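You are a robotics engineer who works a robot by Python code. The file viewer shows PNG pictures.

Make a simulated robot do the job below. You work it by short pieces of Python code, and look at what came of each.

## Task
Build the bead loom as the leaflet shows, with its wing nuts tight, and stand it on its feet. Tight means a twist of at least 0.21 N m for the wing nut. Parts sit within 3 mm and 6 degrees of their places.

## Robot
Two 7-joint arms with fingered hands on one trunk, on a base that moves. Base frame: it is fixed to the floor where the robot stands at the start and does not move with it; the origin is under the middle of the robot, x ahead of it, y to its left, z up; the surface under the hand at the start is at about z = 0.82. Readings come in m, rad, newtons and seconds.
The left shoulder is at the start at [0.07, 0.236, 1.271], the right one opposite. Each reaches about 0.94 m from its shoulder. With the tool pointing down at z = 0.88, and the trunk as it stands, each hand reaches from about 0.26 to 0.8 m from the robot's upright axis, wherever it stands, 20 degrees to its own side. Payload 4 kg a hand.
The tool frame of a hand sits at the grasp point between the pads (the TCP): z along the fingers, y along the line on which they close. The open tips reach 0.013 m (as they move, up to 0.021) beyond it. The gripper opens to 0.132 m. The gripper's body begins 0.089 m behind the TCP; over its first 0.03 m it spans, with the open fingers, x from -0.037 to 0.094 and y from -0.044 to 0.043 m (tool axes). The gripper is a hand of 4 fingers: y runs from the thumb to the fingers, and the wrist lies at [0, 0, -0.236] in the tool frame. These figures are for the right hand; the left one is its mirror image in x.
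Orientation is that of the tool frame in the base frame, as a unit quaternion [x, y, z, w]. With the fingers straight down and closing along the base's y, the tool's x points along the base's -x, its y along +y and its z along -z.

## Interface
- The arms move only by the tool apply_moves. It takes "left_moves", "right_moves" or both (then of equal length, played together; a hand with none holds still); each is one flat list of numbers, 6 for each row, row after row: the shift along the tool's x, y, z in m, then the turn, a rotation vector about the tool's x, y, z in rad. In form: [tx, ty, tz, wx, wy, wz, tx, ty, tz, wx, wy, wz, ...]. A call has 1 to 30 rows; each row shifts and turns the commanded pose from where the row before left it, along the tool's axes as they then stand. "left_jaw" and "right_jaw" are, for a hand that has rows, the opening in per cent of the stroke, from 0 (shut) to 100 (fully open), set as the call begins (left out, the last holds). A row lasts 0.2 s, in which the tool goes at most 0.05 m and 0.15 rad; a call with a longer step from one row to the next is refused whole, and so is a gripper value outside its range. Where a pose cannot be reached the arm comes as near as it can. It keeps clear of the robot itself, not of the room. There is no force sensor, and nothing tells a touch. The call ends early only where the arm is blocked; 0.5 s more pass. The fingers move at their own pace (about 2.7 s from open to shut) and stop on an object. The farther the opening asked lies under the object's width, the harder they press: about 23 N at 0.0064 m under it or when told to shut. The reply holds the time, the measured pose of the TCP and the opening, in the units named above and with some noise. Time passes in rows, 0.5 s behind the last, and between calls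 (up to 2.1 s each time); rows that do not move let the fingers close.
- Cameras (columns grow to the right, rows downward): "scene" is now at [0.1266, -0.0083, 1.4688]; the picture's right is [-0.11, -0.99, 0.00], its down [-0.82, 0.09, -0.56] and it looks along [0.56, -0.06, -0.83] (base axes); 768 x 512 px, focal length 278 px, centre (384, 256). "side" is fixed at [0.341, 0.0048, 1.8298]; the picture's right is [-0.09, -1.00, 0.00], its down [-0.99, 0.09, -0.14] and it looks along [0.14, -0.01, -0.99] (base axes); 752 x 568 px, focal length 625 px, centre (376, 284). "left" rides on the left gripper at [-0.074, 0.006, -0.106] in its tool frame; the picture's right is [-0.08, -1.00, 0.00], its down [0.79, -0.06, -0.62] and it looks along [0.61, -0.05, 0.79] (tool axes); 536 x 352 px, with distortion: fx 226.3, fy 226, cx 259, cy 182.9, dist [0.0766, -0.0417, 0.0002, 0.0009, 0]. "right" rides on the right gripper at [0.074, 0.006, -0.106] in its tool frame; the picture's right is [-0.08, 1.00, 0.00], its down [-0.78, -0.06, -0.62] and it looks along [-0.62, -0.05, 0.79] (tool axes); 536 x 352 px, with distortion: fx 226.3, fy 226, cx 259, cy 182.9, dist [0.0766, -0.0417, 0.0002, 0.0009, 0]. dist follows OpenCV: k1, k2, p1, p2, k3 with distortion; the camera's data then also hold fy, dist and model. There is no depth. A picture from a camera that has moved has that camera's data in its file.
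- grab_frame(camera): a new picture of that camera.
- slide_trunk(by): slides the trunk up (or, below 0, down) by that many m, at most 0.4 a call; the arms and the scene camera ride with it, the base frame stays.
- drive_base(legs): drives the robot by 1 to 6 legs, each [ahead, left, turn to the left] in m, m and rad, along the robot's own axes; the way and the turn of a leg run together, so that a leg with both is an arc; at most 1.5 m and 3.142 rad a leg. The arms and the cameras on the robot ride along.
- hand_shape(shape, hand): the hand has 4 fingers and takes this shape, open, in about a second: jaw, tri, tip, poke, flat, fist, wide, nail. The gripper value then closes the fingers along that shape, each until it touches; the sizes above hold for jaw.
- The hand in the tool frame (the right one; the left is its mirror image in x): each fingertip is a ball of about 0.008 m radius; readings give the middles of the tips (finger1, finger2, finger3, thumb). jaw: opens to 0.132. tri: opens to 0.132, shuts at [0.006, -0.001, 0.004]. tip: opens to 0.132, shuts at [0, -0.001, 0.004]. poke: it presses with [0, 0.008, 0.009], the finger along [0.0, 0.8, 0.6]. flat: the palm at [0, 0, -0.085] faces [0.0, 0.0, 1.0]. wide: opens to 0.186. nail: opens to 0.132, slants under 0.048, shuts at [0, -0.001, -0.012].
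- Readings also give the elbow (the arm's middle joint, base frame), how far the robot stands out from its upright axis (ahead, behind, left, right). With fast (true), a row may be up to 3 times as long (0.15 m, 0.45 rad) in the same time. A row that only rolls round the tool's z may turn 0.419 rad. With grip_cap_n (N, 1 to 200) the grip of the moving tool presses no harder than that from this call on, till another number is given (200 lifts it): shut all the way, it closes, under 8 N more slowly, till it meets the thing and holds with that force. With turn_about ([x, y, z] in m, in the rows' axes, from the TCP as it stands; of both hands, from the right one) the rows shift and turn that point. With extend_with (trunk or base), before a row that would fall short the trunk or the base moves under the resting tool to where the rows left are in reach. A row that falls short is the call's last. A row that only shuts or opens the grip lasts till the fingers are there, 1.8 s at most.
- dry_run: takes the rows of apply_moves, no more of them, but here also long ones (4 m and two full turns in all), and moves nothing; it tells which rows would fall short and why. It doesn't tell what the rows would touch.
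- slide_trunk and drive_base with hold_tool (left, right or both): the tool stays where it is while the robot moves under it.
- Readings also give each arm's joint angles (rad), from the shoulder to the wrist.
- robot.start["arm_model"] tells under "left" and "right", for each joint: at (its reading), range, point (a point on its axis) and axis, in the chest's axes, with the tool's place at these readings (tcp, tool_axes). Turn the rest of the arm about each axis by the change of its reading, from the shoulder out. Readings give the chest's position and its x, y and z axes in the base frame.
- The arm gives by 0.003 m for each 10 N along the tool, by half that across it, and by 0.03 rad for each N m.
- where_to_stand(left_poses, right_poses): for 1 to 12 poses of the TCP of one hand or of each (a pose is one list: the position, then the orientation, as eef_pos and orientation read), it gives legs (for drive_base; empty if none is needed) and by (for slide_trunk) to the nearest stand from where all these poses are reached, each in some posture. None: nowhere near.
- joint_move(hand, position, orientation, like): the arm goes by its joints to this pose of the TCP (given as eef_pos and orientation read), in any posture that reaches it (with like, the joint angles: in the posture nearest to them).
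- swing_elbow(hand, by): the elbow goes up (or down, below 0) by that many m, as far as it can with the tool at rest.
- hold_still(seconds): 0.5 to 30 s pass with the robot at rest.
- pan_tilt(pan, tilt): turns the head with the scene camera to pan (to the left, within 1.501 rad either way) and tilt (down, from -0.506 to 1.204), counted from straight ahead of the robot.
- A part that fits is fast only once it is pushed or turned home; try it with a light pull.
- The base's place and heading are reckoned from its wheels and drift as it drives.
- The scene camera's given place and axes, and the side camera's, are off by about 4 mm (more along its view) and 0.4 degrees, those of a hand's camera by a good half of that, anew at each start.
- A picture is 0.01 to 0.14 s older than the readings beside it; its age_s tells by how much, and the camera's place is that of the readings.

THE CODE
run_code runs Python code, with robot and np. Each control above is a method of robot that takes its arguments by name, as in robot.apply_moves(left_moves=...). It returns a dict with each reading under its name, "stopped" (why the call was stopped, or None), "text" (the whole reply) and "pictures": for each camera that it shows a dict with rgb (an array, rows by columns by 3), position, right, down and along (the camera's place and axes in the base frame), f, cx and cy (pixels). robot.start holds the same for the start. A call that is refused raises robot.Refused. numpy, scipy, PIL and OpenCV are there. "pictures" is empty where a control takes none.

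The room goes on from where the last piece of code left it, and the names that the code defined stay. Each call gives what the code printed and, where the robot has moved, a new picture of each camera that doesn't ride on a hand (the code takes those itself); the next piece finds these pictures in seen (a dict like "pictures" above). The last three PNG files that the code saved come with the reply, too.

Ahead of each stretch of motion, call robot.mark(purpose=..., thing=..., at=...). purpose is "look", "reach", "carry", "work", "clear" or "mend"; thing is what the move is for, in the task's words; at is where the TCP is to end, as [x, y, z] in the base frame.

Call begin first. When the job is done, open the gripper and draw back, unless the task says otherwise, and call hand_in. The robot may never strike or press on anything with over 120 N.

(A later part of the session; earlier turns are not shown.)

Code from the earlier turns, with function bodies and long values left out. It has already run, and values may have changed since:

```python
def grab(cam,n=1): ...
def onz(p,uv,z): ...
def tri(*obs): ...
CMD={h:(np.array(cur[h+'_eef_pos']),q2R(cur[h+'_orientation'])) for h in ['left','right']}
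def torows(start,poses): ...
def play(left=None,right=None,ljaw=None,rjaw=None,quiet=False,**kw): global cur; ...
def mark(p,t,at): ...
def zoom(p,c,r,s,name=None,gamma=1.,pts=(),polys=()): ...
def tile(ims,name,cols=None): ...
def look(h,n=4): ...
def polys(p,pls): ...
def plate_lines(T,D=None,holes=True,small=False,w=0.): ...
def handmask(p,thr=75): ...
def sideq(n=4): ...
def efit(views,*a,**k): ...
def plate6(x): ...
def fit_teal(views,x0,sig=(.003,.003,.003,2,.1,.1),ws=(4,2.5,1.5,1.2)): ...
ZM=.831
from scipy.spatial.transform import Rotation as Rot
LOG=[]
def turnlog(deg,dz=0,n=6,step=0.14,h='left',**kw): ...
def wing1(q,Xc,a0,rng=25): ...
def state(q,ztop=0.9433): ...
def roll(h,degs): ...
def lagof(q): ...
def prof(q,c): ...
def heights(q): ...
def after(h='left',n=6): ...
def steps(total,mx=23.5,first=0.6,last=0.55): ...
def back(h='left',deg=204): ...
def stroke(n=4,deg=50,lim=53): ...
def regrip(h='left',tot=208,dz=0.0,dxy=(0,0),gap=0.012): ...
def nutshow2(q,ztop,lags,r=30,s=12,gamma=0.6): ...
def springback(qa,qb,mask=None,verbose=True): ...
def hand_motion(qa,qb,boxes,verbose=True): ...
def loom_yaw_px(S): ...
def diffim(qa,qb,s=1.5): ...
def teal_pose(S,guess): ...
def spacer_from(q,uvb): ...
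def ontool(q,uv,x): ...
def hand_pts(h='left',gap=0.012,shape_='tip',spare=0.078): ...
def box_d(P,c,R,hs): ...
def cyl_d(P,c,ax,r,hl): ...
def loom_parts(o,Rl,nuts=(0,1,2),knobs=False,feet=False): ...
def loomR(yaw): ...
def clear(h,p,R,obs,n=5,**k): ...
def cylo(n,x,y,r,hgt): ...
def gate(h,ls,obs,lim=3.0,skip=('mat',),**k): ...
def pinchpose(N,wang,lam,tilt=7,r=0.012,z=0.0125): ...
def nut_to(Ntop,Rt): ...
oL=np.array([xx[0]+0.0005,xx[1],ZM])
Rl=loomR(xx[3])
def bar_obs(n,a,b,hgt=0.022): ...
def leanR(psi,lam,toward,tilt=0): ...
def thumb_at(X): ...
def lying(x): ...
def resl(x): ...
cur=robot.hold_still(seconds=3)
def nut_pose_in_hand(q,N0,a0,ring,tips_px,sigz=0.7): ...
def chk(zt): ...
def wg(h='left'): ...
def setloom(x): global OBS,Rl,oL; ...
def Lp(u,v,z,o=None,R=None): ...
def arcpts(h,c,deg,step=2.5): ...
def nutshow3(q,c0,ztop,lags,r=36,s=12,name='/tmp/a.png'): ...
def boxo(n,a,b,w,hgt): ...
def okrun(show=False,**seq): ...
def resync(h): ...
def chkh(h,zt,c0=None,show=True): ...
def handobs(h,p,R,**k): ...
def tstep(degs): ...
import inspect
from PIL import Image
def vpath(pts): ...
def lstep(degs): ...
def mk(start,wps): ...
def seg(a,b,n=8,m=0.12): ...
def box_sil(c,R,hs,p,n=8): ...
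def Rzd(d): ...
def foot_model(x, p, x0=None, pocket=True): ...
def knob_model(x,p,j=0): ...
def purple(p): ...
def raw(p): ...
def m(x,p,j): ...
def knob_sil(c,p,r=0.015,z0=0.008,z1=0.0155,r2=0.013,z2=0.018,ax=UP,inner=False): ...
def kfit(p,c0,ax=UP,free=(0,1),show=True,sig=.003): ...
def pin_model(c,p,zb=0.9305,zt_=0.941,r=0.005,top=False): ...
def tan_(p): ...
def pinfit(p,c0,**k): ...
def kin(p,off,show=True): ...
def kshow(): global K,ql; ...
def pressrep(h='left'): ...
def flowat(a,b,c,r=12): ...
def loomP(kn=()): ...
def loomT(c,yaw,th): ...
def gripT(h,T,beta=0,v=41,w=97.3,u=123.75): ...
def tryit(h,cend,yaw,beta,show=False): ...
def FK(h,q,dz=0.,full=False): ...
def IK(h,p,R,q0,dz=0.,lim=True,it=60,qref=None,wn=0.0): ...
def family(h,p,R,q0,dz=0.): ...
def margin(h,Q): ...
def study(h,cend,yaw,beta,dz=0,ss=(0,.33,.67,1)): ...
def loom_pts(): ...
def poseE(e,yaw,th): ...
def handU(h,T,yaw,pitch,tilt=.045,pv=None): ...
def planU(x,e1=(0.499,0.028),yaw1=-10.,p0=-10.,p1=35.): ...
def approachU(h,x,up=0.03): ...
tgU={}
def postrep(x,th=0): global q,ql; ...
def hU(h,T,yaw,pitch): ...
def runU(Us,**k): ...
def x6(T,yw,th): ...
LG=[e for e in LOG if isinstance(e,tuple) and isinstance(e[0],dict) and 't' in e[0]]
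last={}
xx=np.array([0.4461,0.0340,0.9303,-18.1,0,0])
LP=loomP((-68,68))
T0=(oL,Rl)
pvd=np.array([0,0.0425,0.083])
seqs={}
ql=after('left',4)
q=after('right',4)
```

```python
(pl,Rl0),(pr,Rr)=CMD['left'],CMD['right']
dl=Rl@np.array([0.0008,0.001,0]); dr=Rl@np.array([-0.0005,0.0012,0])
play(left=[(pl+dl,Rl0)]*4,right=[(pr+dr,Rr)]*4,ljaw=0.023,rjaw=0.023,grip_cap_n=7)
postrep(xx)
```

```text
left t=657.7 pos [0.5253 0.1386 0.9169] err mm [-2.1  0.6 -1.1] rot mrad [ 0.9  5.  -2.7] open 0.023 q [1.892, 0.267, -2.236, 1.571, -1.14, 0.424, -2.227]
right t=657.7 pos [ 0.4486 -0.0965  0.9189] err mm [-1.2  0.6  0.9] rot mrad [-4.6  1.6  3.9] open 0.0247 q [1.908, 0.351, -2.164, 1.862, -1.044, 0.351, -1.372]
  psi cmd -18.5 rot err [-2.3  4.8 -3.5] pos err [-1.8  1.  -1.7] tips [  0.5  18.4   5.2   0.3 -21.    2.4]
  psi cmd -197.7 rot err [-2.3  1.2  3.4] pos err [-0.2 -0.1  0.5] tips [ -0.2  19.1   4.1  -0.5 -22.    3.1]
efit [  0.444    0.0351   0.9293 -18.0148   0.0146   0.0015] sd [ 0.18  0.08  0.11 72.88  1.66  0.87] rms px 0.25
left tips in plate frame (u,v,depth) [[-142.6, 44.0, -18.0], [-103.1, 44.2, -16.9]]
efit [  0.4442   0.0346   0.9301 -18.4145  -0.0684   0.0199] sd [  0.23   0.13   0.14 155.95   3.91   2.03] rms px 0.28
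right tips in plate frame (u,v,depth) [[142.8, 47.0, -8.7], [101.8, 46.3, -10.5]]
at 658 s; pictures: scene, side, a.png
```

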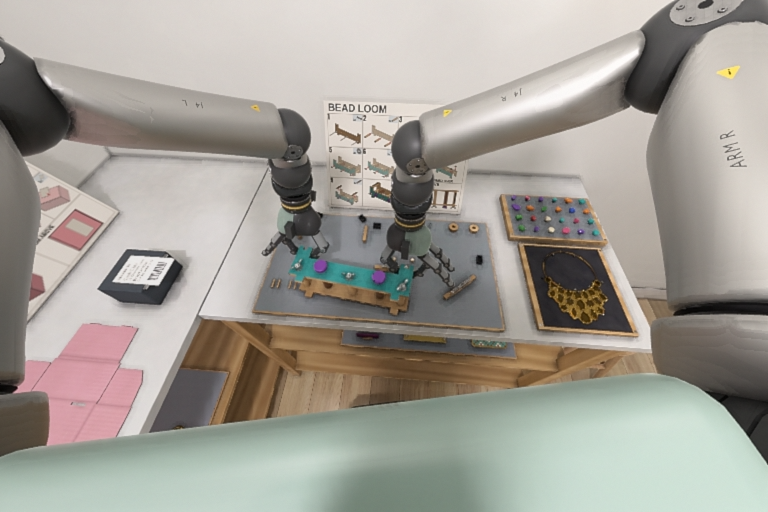

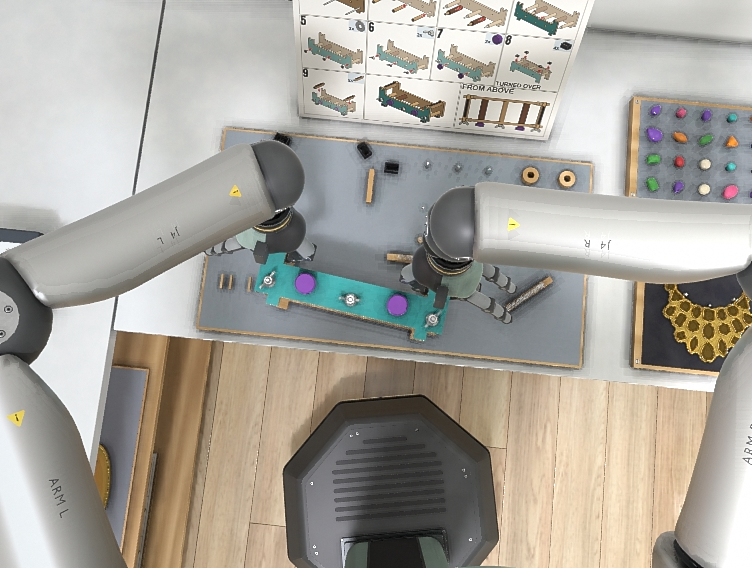

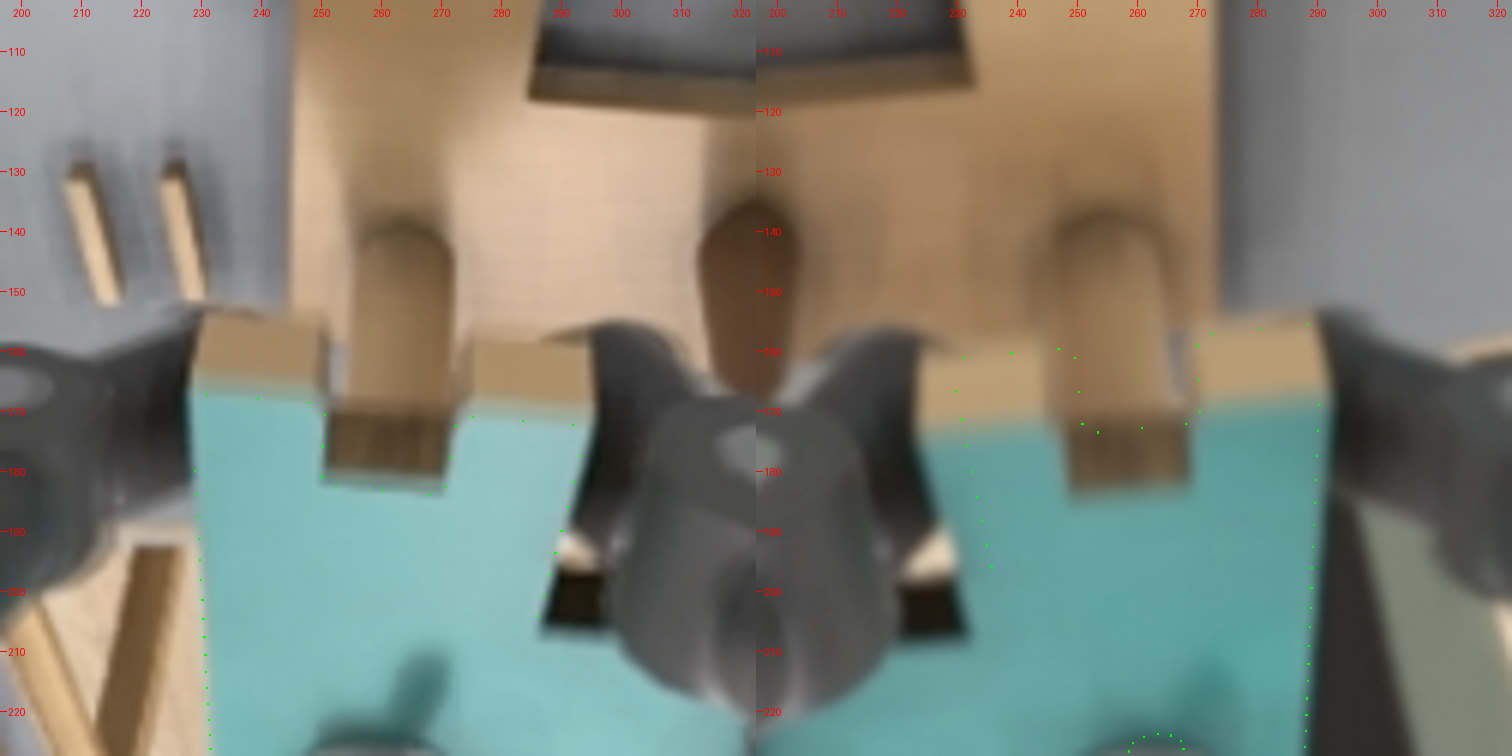

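```python
fr=[(grab('left',1),grab('right',1)) for i in range(3)]
tile([zoom(f[0],(260,165),50,5,None,gamma=0.8) for f in fr]+[zoom(f[1],(260,165),50,5,None,gamma=0.8) for f in fr],'/tmp/a.png',3)
print(cur['t'],cur['left_opening'],cur['right_opening'],cur['left_fingertips'],cur['right_fingertips'])
```

```text
657.7 0.023 0.0247 [[-0.0229, 0.0983, -0.009], [0.0005, 0.0184, 0.0052], [0.0226, 0.1005, -0.0096], [0.0003, -0.021, 0.0024]] [[0.023, 0.1024, -0.0114], [-0.0002, 0.0191, 0.0041], [-0.0233, 0.1002, -0.0108], [-0.0005, -0.022, 0.0031]]
at 660 s; pictures: a.png
```

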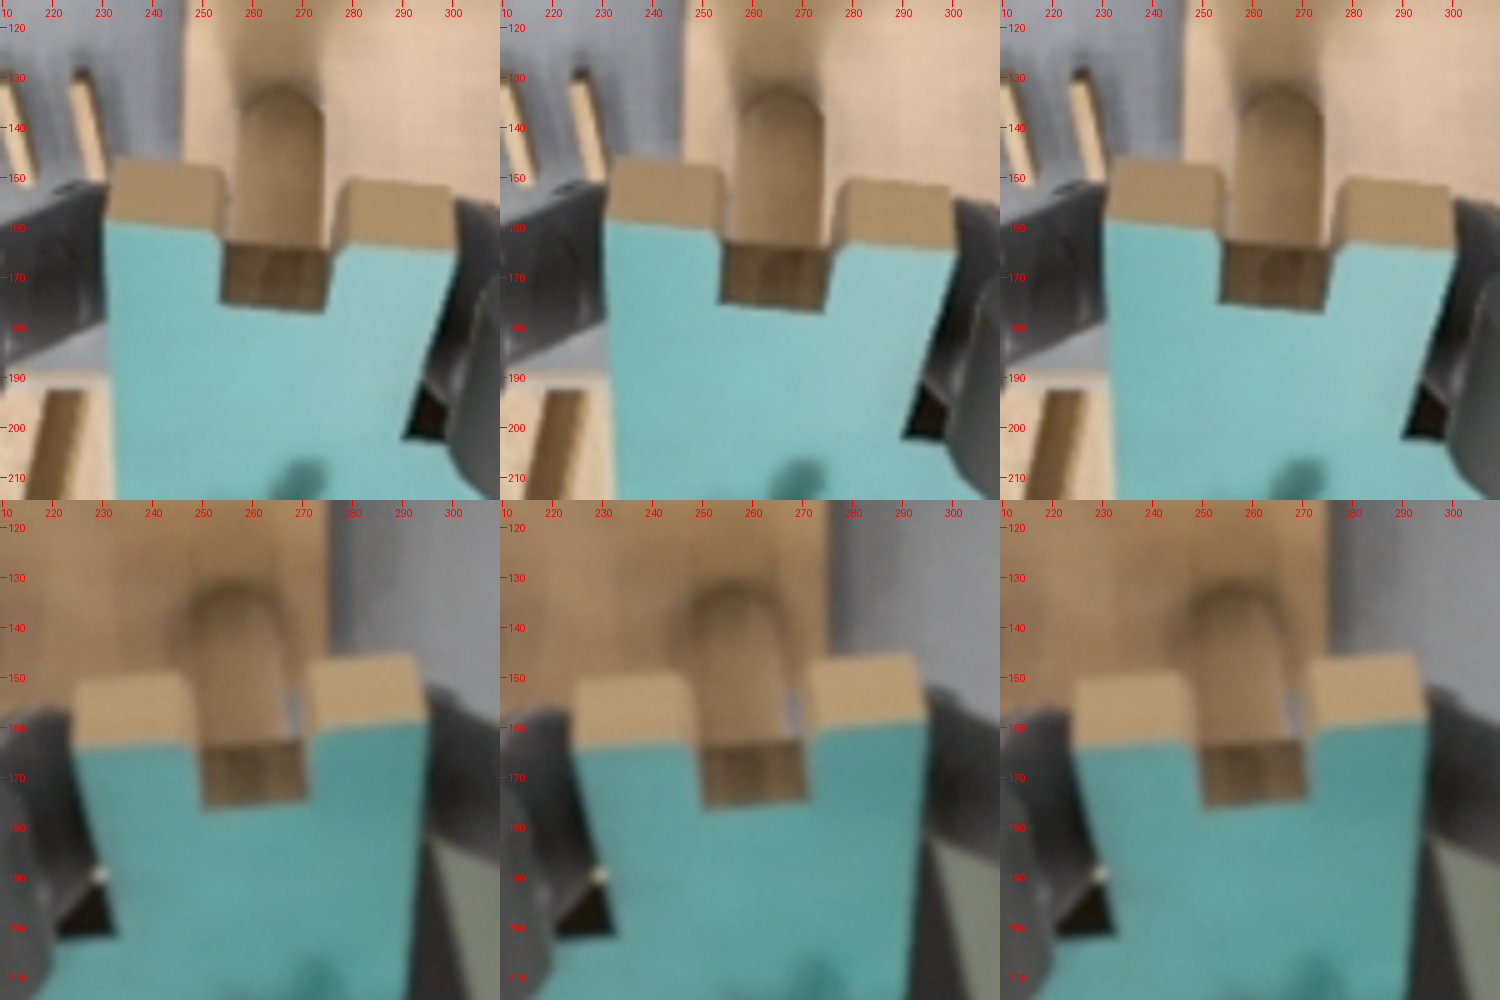

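```python
r=robot.dry_run(left_moves=[0]*6,right_moves=[0]*6)
tipsW={h:np.array(r[h+' fingertips at the last pose, as now bent (base frame)']) for h in ('left','right')}
for h in tipsW: print(h,((tipsW[h]-CMD[h][0])@CMD[h][1]*1e3).round(0).tolist())
ql=look('left',4); q=look('right',4); S=sideq(4)
best=None
for th in (2,5,8):
    for dx in (-0.006,-0.002,0.002):
        x0=np.array([0.446+dx,0.034,0.9303+0.032*np.radians(th),-18.1,np.radians(th),0])
        for p_ in (S,ql,q): p_['mask']=handmask(p_,70)
        x=efit([S,ql,q],lambda x,p,j:plate_lines(plate6(x),small=False),x0,(.004,.004,.003,2,.1,.02),ws=(5,3,1.5,1.2))
tile([zoom(p_,(260,165),63,6,None,gamma=0.8,polys=polys(p_,plate_lines(plate6(x),small=True))) for p_ in (ql,q)],'/tmp/b.png')
```

```text
left [[-22.0, 100.0, -9.0], [0.0, 19.0, 7.0], [24.0, 102.0, -10.0], [1.0, -22.0, 5.0]]
right [[22.0, 96.0, -7.0], [-1.0, 17.0, 4.0], [-23.0, 91.0, -3.0], [-0.0, -20.0, 3.0]]
efit [  0.4471   0.0331   0.9326 -18.5102   0.0335   0.0003] sd [ 0.11  0.05  0.08 55.6   1.78  0.75] rms px 0.35
efit [  0.4483   0.033    0.9318 -18.9963   0.0324  -0.0084] sd [ 0.07  0.04  0.06 37.87  1.24  0.61] rms px 0.29
efit [  0.4483   0.033    0.9318 -18.994    0.0335  -0.0085] sd [ 0.07  0.04  0.06 37.93  1.24  0.62] rms px 0.28
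efit [  0.4451   0.0333   0.9354 -18.5933   0.0899  -0.003 ] sd [ 0.1   0.06  0.09 67.63  2.91  0.93] rms px 0.36
efit [  0.448    0.0331   0.9327 -19.0397   0.0505  -0.004 ] sd [ 0.08  0.05  0.07 46.71  1.83  0.83] rms px 0.31
efit [  0.4483   0.033    0.932  -18.9465   0.0358  -0.0079] sd [ 0.07  0.04  0.07 37.6   1.31  0.62] rms px 0.29
efit [  0.445    0.0327   0.9377 -19.0825   0.1344   0.0088] sd [ 0.12  0.07  0.09 72.58  1.94  0.8 ] rms px 0.35
efit [  0.4471   0.0326   0.9353 -19.5224   0.1941   0.0049] sd [ 0.09  0.06  0.07 67.04  1.57  0.84] rms px 0.35
efit [  0.4479   0.0338   0.9346 -18.7486   0.1605  -0.0032] sd [ 0.08  0.07  0.07 54.11  2.21  0.92] rms px 0.35
at 663 s; pictures: scene, side, b.png
```

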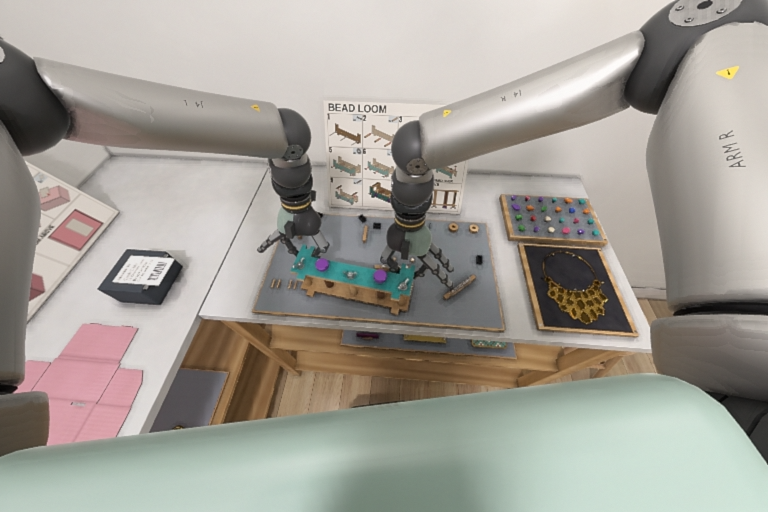

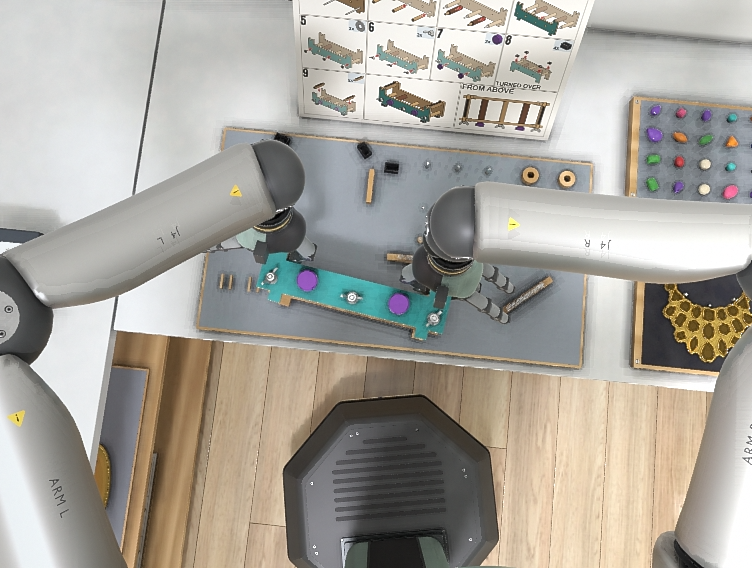

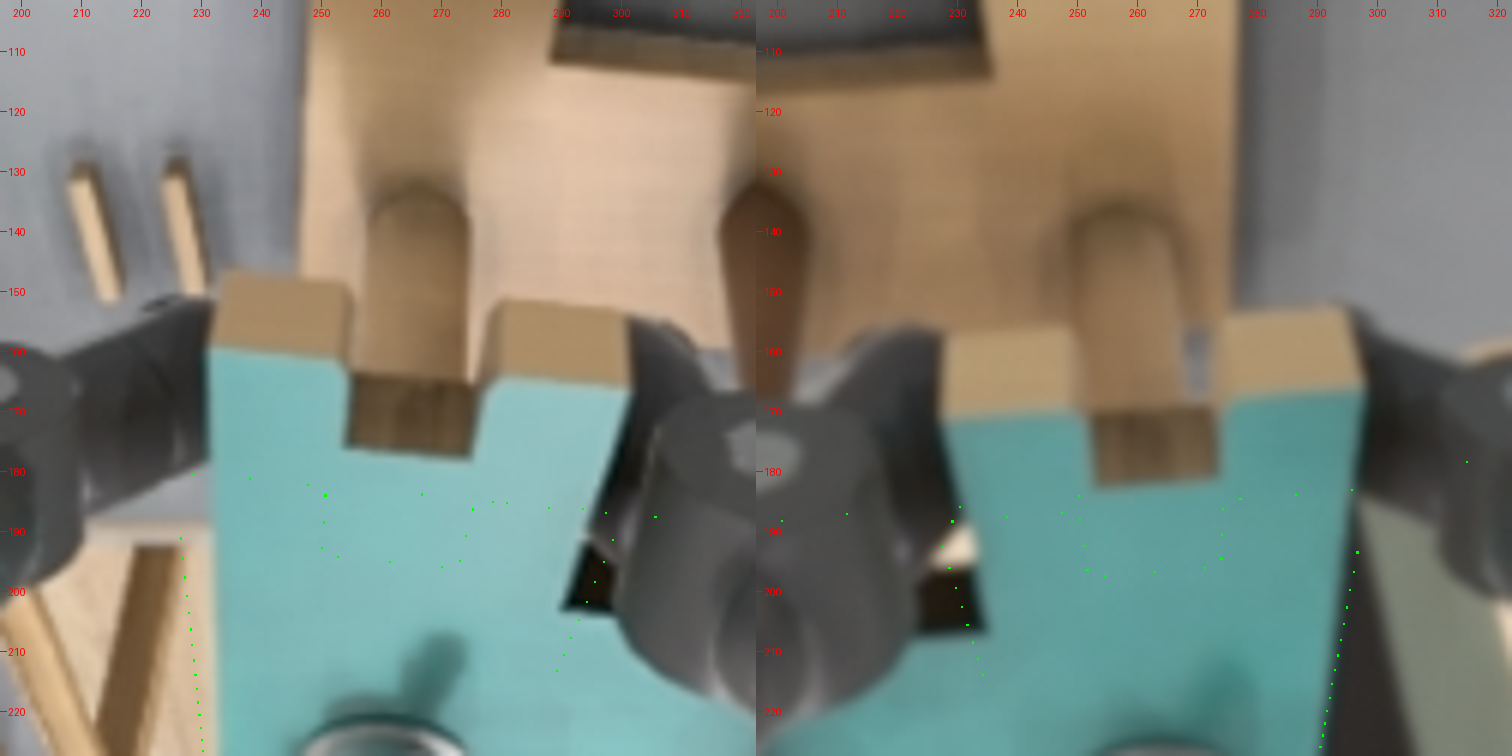

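```python
(pl,Rl0),(pr,Rr)=CMD['left'],CMD['right']
dl=Rl0[:,2]*0.0095+Rl@np.array([0,0.0025,0]); dr=Rr[:,2]*0.011+Rl@np.array([0,0.0025,0])
mark('mend','loom',pl+dl)
play(left=[(pl+dl*s,Rl0) for s in (0,0.4,1)],right=[(pr+dr*s,Rr) for s in (0,0.4,1)],ljaw=0.031,rjaw=0.031,grip_cap_n=200,quiet=True)
S=sideq(); x3=fit_teal([S],xx,sig=(.004,.004,.0003,2,.005,.005)); postrep(x3); print(cur['left_opening'],cur['right_opening'])
```

```text
efit [  0.4472   0.0333   0.9304 -19.5219   0.0026   0.0252] sd [ 0.14  0.25  0.29 88.58  5.89 13.33] rms px 0.52
  psi cmd -18.5 rot err [-0.7  3.8 -1.9] pos err [-2.   1.3 -2. ] tips [ -0.2  22.9   5.3  -0.3 -25.2   4. ]
  psi cmd -197.7 rot err [-2.9  2.4  4. ] pos err [0.5 0.3 1. ] tips [  0.7  22.5   5.1   0.1 -24.8   4.2]
efit [  0.4473   0.0332   0.9287 -18.0526  -0.042    0.0213] sd [ 0.19  0.08  0.11 76.48  2.38  0.84] rms px 0.28
left tips in plate frame (u,v,depth) [[-148.1, 42.9, -27.6], [-99.9, 42.7, -27.4]]
efit [  0.4521   0.0319   0.932  -18.116   -0.0005   0.0007] sd [ 0.18  0.06  0.1  69.62  1.86  0.83] rms px 0.28
right tips in plate frame (u,v,depth) [[146.1, 39.0, -27.8], [98.8, 38.0, -29.1]]
0.0291 0.0302
at 665 s; pictures: scene, side, a.png
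```

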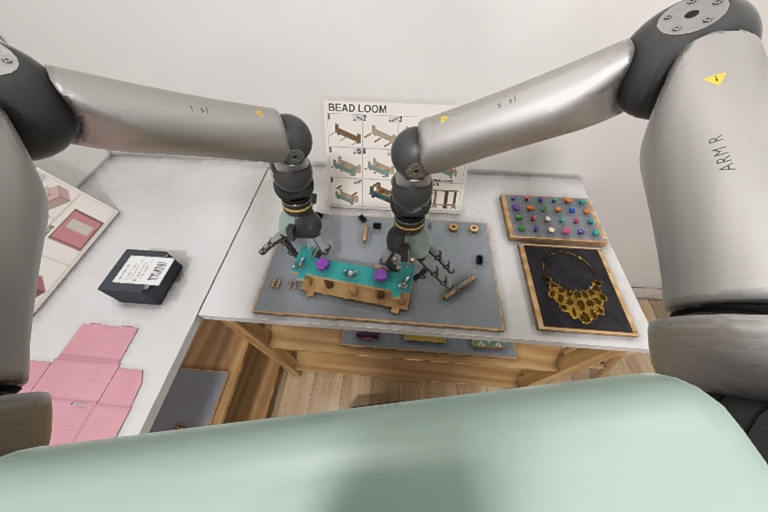

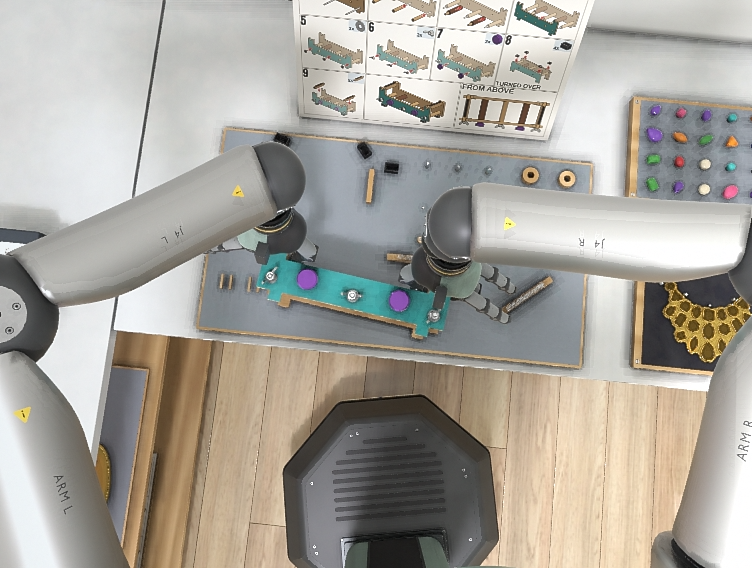

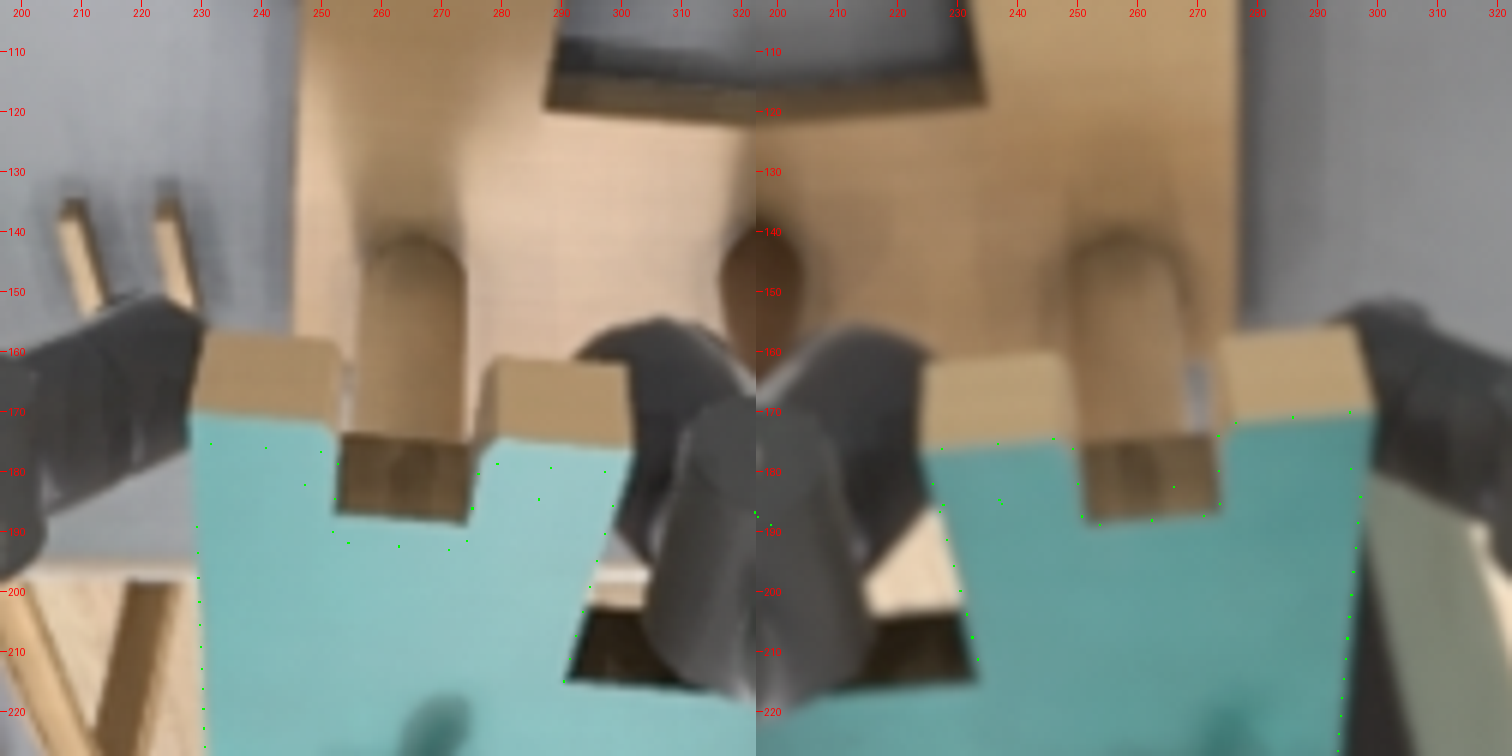

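```python
(pl,Rl0),(pr,Rr)=CMD['left'],CMD['right']
play(left=[(pl+Rl@np.array([0.0003,0,0]),Rl0)]*2,right=[(pr+Rl@np.array([0.0012,0.0005,0]),Rr)]*2,ljaw=0.021,rjaw=0.021,quiet=True)
S=sideq(); ql=after('left',4); q=after('right',4)
x3=fit_teal([S,ql,q],np.array([0.451,0.032,0.9303,-18.3,0,0]),sig=(.004,.004,.0005,2,.005,.005)); postrep(x3); print(cur['left_opening'],cur['right_opening'])
Image.fromarray(q['rgb'].astype(np.uint8)).resize((1340,880),Image.BICUBIC).save('/tmp/b.png')
```

```text
psi cmd -18.5 rot err [-1.5  4.5 -3.8] pos err [-1.5  0.7 -1.8] tips [ -0.1  11.4   2.3   0.3 -18.7   2.3]
  psi cmd -197.7 rot err [-2.9  1.4  4. ] pos err [ 0.5  0.  -0.3] tips [ -0.5  12.8   2.7  -0.1 -16.9   2. ]
efit [  0.4512   0.032    0.9296 -18.0509  -0.0019  -0.0038] sd [ 0.06  0.04  0.05 35.97  1.16  0.54] rms px 0.31
  psi cmd -18.5 rot err [-1.5  4.5 -3.8] pos err [-1.5  0.7 -1.8] tips [ -0.1  11.4   2.3   0.3 -18.7   2.3]
  psi cmd -197.7 rot err [-2.9  1.4  4. ] pos err [ 0.5  0.  -0.3] tips [ -0.5  12.8   2.7  -0.1 -16.9   2. ]
efit [  0.4514   0.0318   0.9293 -18.0758   0.0036  -0.001 ] sd [ 0.21  0.09  0.12 75.58  1.82  0.93] rms px 0.24
left tips in plate frame (u,v,depth) [[-136.4, 38.2, -24.2], [-106.4, 37.4, -25.4]]
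efit [  0.4525   0.0324   0.9308 -18.568   -0.0058   0.0045] sd [ 0.22  0.12  0.12 98.44  2.17  1.13] rms px 0.27
right tips in plate frame (u,v,depth) [[138.2, 39.7, -25.0], [108.5, 39.7, -26.0]]
0.021 0.0204
at 665 s; pictures: scene, side, a.png, b.png
```

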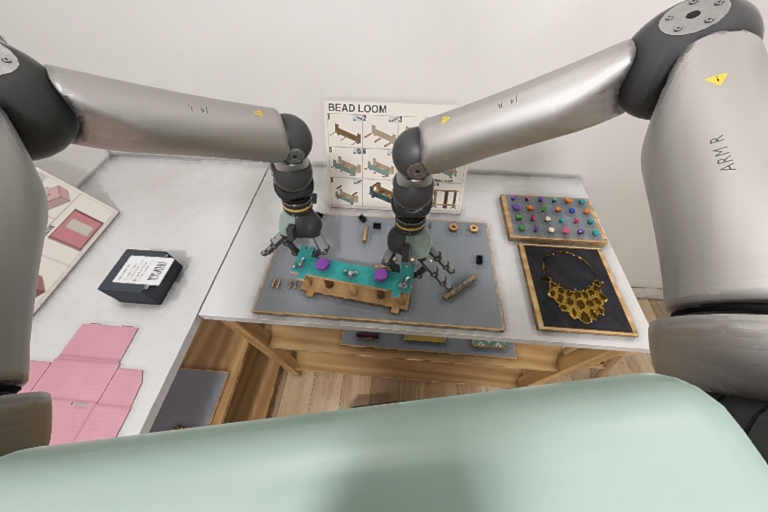

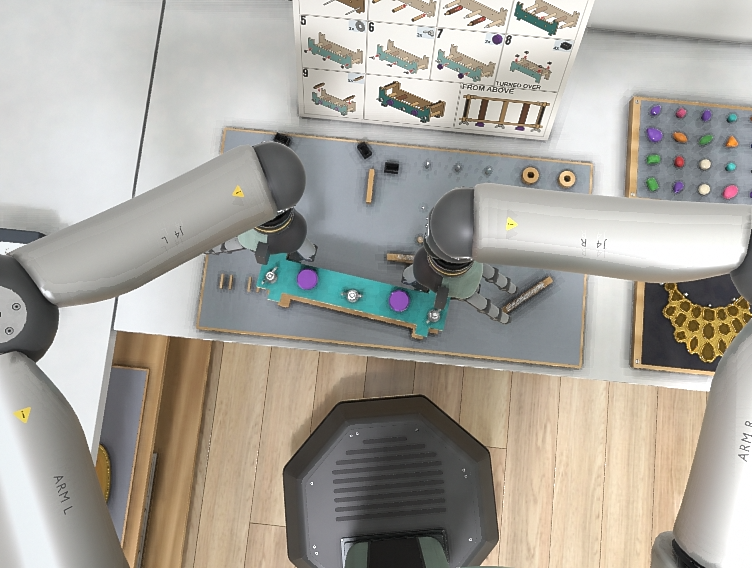

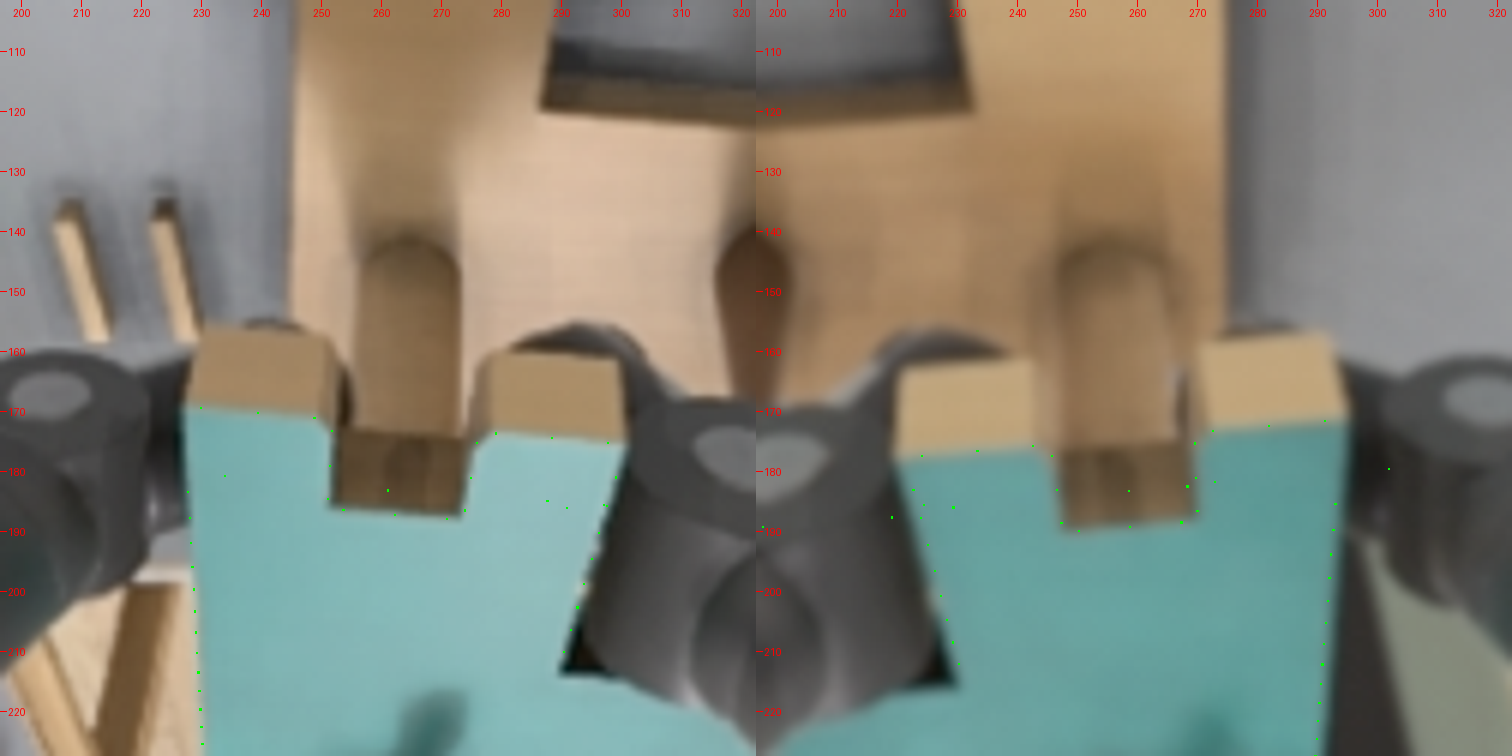

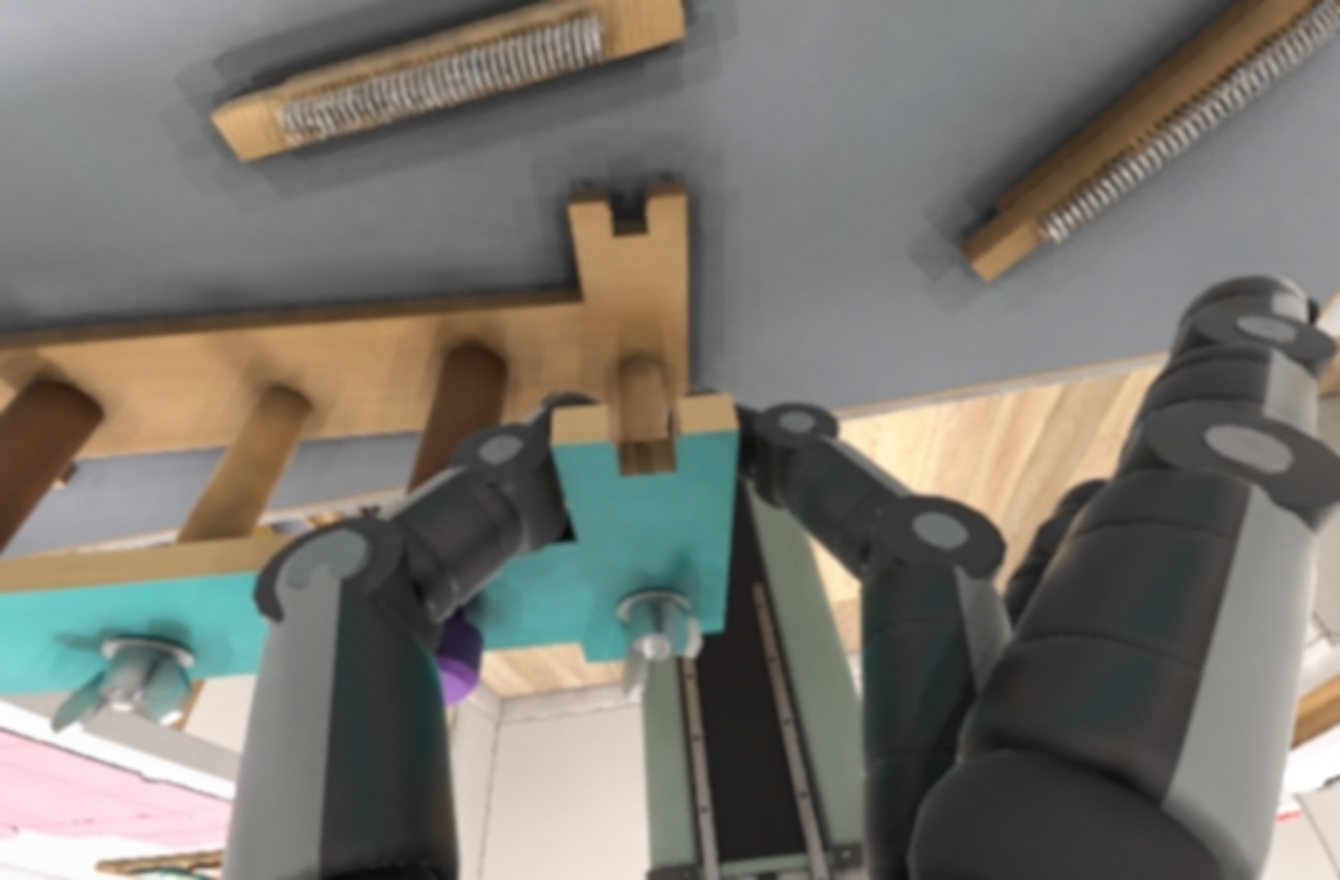

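```python
r=robot.dry_run(left_moves=[0]*6,right_moves=[0]*6)
tipsW={h:np.array(r[h+' fingertips at the last pose, as now bent (base frame)']) for h in ('left','right')}
for h in tipsW: print(h,((tipsW[h]-CMD[h][0])@CMD[h][1]*1e3).round(0).tolist())
ql2=look('left',3); q2=look('right',3); S=sideq()
print(flowat(ql,ql2,(245,175)),flowat(q,q2,(280,175)))
# bar 1 top-face corners
for nm,a,b in (('end L near',(97.5,64),(386.8,259)),('end L far',(87,46.5),(387,252.8))):
    print(nm,tri([q,S],[a,b]) if True else None)
tile([zoom(q2,(180,32),(100,32),7,None,gamma=0.8),zoom(S,(420,258),(50,16),14,None)],'/tmp/a.png',1)
```

```text
left [[-22.0, 98.0, -6.0], [0.0, 11.0, 3.0], [24.0, 98.0, -7.0], [0.0, -17.0, 3.0]]
right [[23.0, 101.0, -11.0], [-0.0, 12.0, 3.0], [-24.0, 98.0, -8.0], [-0.0, -18.0, 2.0]]
[-0. -0.  1.] [-0.01 -0.02  1.  ]
Traceback (most recent call last):
  File "code325", line 8, in <module>
    print(nm,tri([q,S],[a,b]) if True else None)
             ~~~^^^^^^^^^^^^^
  File "code4", line 25, in tri
    v=ray(p,uv);M=np.eye(3)-np.outer(v,v);A+=M;b+=M@p['position']
  File "code4", line 13, in ray
    n=cv2.undistortPointsIter(np.array([[uv]],float),K,d,None,None,(cv2.TERM_CRITERIA_COUNT|cv2.TERM_CRITERIA_EPS,50,1e-9))[0,0]
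                              ~~~~~~~~^^^^^^^^^^^^^^
TypeError: float() argument must be a string or a real number, not 'dict'
at 665 s; pictures: scene, side
```

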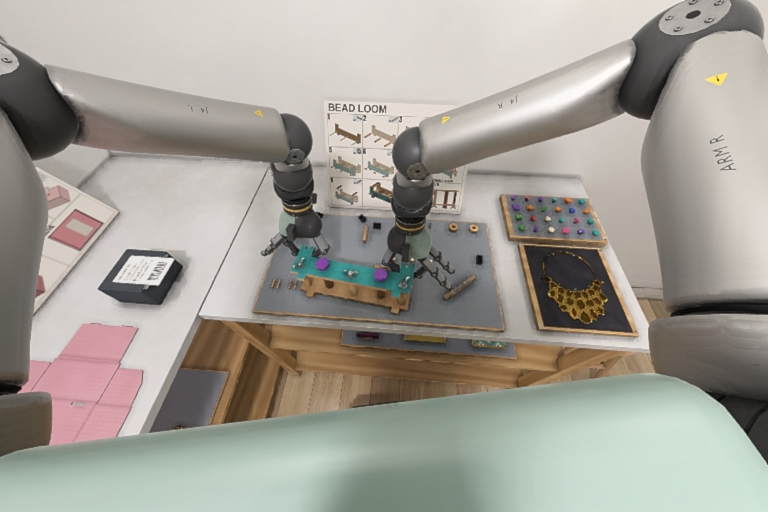

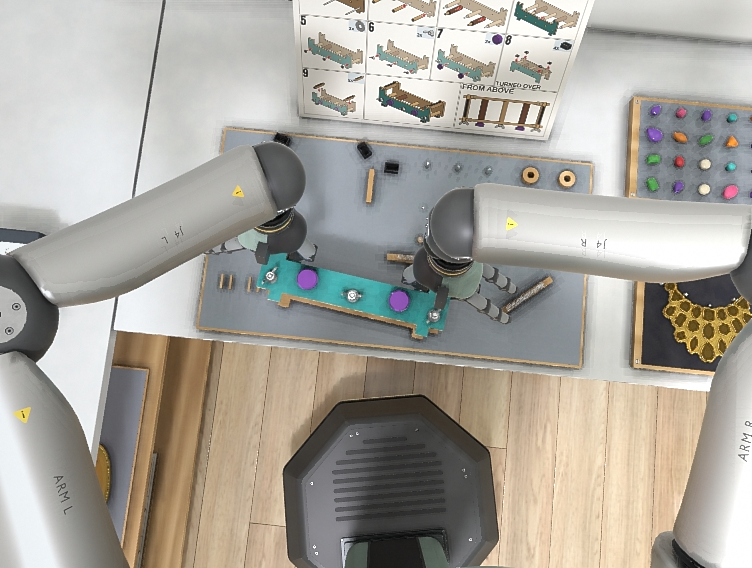

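```python
tile([zoom(q2,(180,32),(100,32),7,None,gamma=0.8),zoom(S,(420,258),(50,16),14,None)],'/tmp/a.png',1)
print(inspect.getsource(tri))
for nm,a,b in (('end L near',(97.5,64),(386.8,259)),('end L far',(87,46.5),(387,252.8))):
    print(nm,tri([(q2,a),(S,b)]))
```

```text
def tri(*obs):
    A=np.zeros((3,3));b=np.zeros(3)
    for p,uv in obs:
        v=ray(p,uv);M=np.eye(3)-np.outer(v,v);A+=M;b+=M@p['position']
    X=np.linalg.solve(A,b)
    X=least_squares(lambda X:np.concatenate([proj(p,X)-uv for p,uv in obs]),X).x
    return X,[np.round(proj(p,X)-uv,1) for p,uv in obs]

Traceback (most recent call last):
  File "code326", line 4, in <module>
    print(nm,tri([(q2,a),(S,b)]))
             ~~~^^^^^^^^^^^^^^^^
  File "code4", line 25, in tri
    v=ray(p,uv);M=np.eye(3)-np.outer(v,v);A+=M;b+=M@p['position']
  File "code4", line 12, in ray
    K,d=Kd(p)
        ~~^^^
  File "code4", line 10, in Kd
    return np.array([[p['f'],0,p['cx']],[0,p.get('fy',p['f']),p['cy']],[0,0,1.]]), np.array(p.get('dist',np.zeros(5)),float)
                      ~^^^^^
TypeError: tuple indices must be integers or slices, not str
at 665 s; pictures: a.png
```

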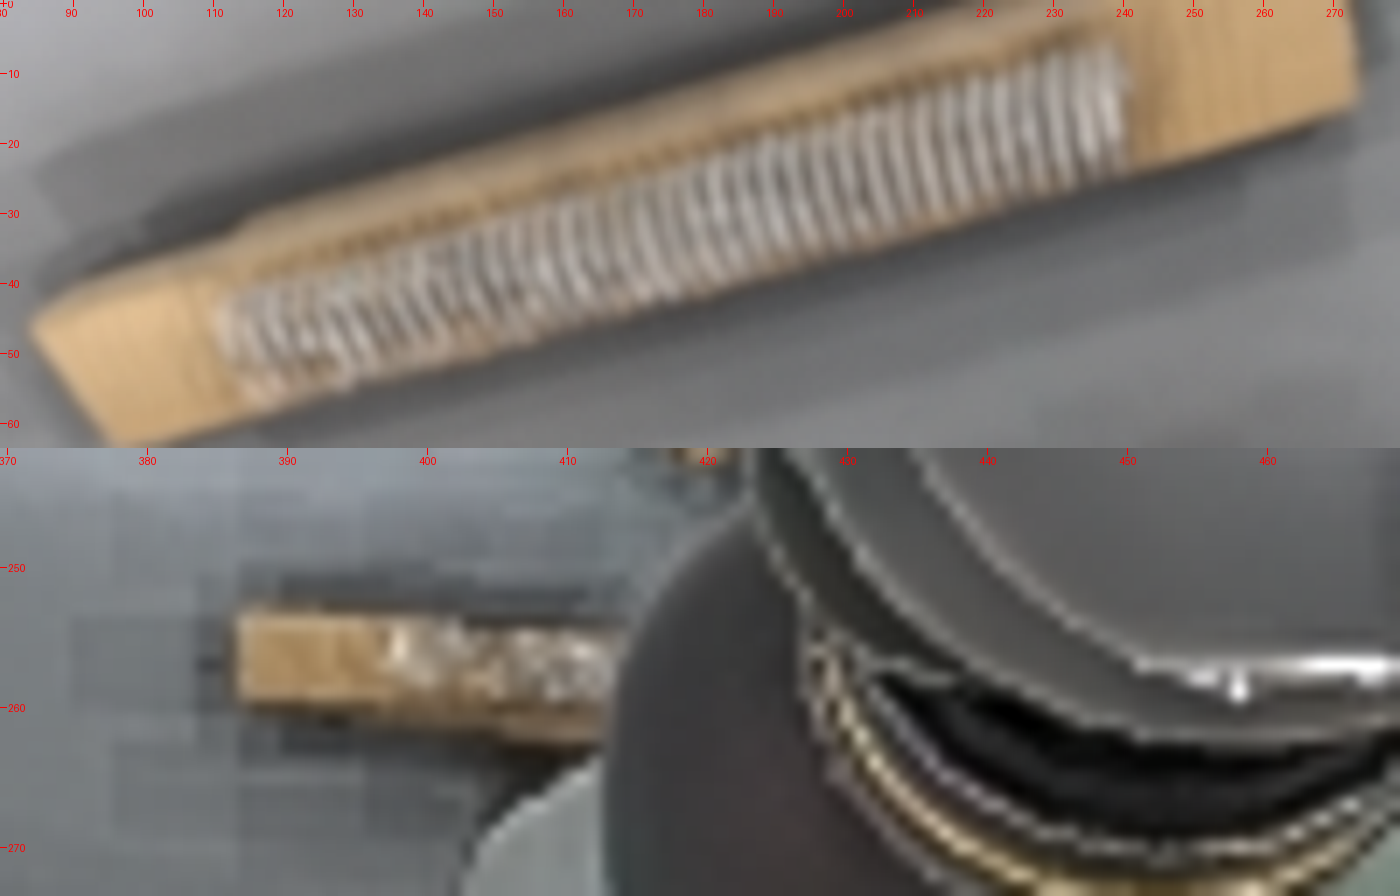

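```python
for nm,a,b in (('end L near',(96.5,64.3),(386.6,259.3)),('end L far',(83.8,46.2),(386.6,253.0))):
    print(nm,tri((q2,a),(S,b)))
for z in (0.846,0.849,0.852): print(z,onz(q2,(273.6,13.6),z),onz(q2,(96.5,64.3),z),onz(q2,(83.8,46.2),z))
# mat edge (inner rim of the trim and outer) from the side picture
for uv in ((230,331),(300,337.5),(420,349.5),(500,357.5)):
    u=uv[0]; col=S['rgb'][int(uv[1])-8:int(uv[1])+14,u-2:u+3].astype(float).mean(1); tan=col[:,0]-col[:,2]; v=np.arange(int(uv[1])-8,int(uv[1])+14); k=np.argmax(tan[:14]); w=np.clip(tan[k-2:k+3],0,None); vc=(v[k-2:k+3]*w).sum()/w.sum()
    print(u,round(vc,1),onz(S,(u,vc),ZM))
```

```text
end L near (array([ 0.5181, -0.0249,  0.8481]), [array([0.4, 0.2]), array([-0.7, -1.3])])
end L far (array([ 0.5279, -0.0261,  0.8475]), [array([0.2, 0.1]), array([-0.5, -1. ])])
0.846 [ 0.5011 -0.1308  0.846 ] [ 0.518  -0.0233  0.846 ] [ 0.5279 -0.0251  0.846 ]
0.849 [ 0.5018 -0.1307  0.849 ] [ 0.5184 -0.0254  0.849 ] [ 0.5281 -0.0271  0.849 ]
0.852 [ 0.5025 -0.1306  0.852 ] [ 0.5187 -0.0274  0.852 ] [ 0.5282 -0.0291  0.852 ]
230 330.9 [0.4238 0.2342 0.831 ]
300 338.0 [0.4031 0.123  0.831 ]
420 350.2 [ 0.3674 -0.0668  0.831 ]
500 358.7 [ 0.3432 -0.1927  0.831 ]
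at 665 s; pictures: none, as the robot has not moved
```

```python
xx=np.array([0.4513,0.0320,0.9300,-18.1,0,0]); setloom(xx)
PV=np.array([0,0.042,0.092]); GU={}
for h,s in (('left',-1),('right',1)):
    p,R=CMD[h]; pv=oL+Rl@(PV+[s*0.12375,0,0]); R0=loomR(xx[3])@Rot.from_euler('x',-10,degrees=True).as_matrix()
    GU[h]=(R.T@(pv-p),R0.T@R,s); print(GU[h][0]*1e3)
import re
def maxpitch(dx,dz,yaw=-10.7,e=(0.495,0.028)):
    ths=[10,20,30,40,50,55,60,65,70,75,80,85,90]; seq={}
    for h in ('left','right'):
        ls=[(CMD[h][0]+[dx,0,dz],CMD[h][1])]
        for th in ths:
            p,R=hU(h,poseE(np.r_[e,ZM],yaw,th),yaw,th-10); ls.append((p+[dx,0,dz],R))
        seq[h]=ls
    r=robot.dry_run(**{h+'_moves':torows(CMD[h],s) for h,s in seq.items()}); out=[]
    for h in seq:
        t=r.get(h+' hand would fall short')
        if t is None: out.append(h+' all')
        else:
            m=re.search(r'row (\d+)',str(t)); k=int(m.group(1)); out.append('%s fails at pitch %s (%s)'%(h,([0]+ths)[k-1]-10,re.search(r': (.*?)(\(|;)',str(t)).group(1)))
    print(dx,dz,out)
for dx in (0,0.1,0.2):
    for dz in (0,0.1,0.2): maxpitch(dx,dz)
```

```text
[  0.7526  -0.1283 -14.4189]
[ -0.5698  -0.4067 -16.0323]
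0 0 ['left fails at pitch 80 (joint 3, 6 at its end )', 'right fails at pitch 50 (joint 2, 5 at its end )']
0 0.1 ['left fails at pitch 50 (joint 4, 5 at its end )', "right fails at pitch 55 (the arm would meet the robot's body)"]
0 0.2 ['left fails at pitch 50 (joint 4 at its end )', 'right fails at pitch 55 (joint 4, 5 at its end )']
0.1 0 ['left fails at pitch 65 (joint 3, 7 at its end )', 'right fails at pitch 60 (joint 2, 5 at its end )']
0.1 0.1 ['left fails at pitch 70 (joint 3, 7 at its end )', "right fails at pitch 65 (the arm would meet the robot's body)"]
0.1 0.2 ['left fails at pitch 75 (joint 4 at its end )', "right fails at pitch 65 (the arm would meet the robot's body)"]
0.2 0 ['left fails at pitch -10 (joint 3 at its end )', 'right fails at pitch 0 (joint 3 at its end )']
0.2 0.1 ['left fails at pitch -10 (joint 3 at its end )', 'right fails at pitch 0 (joint 3 at its end )']
0.2 0.2 ['left fails at pitch -10 (joint 3 at its end )', 'right fails at pitch -10 (joint 3 at its end )']
at 665 s; pictures: scene, side
```

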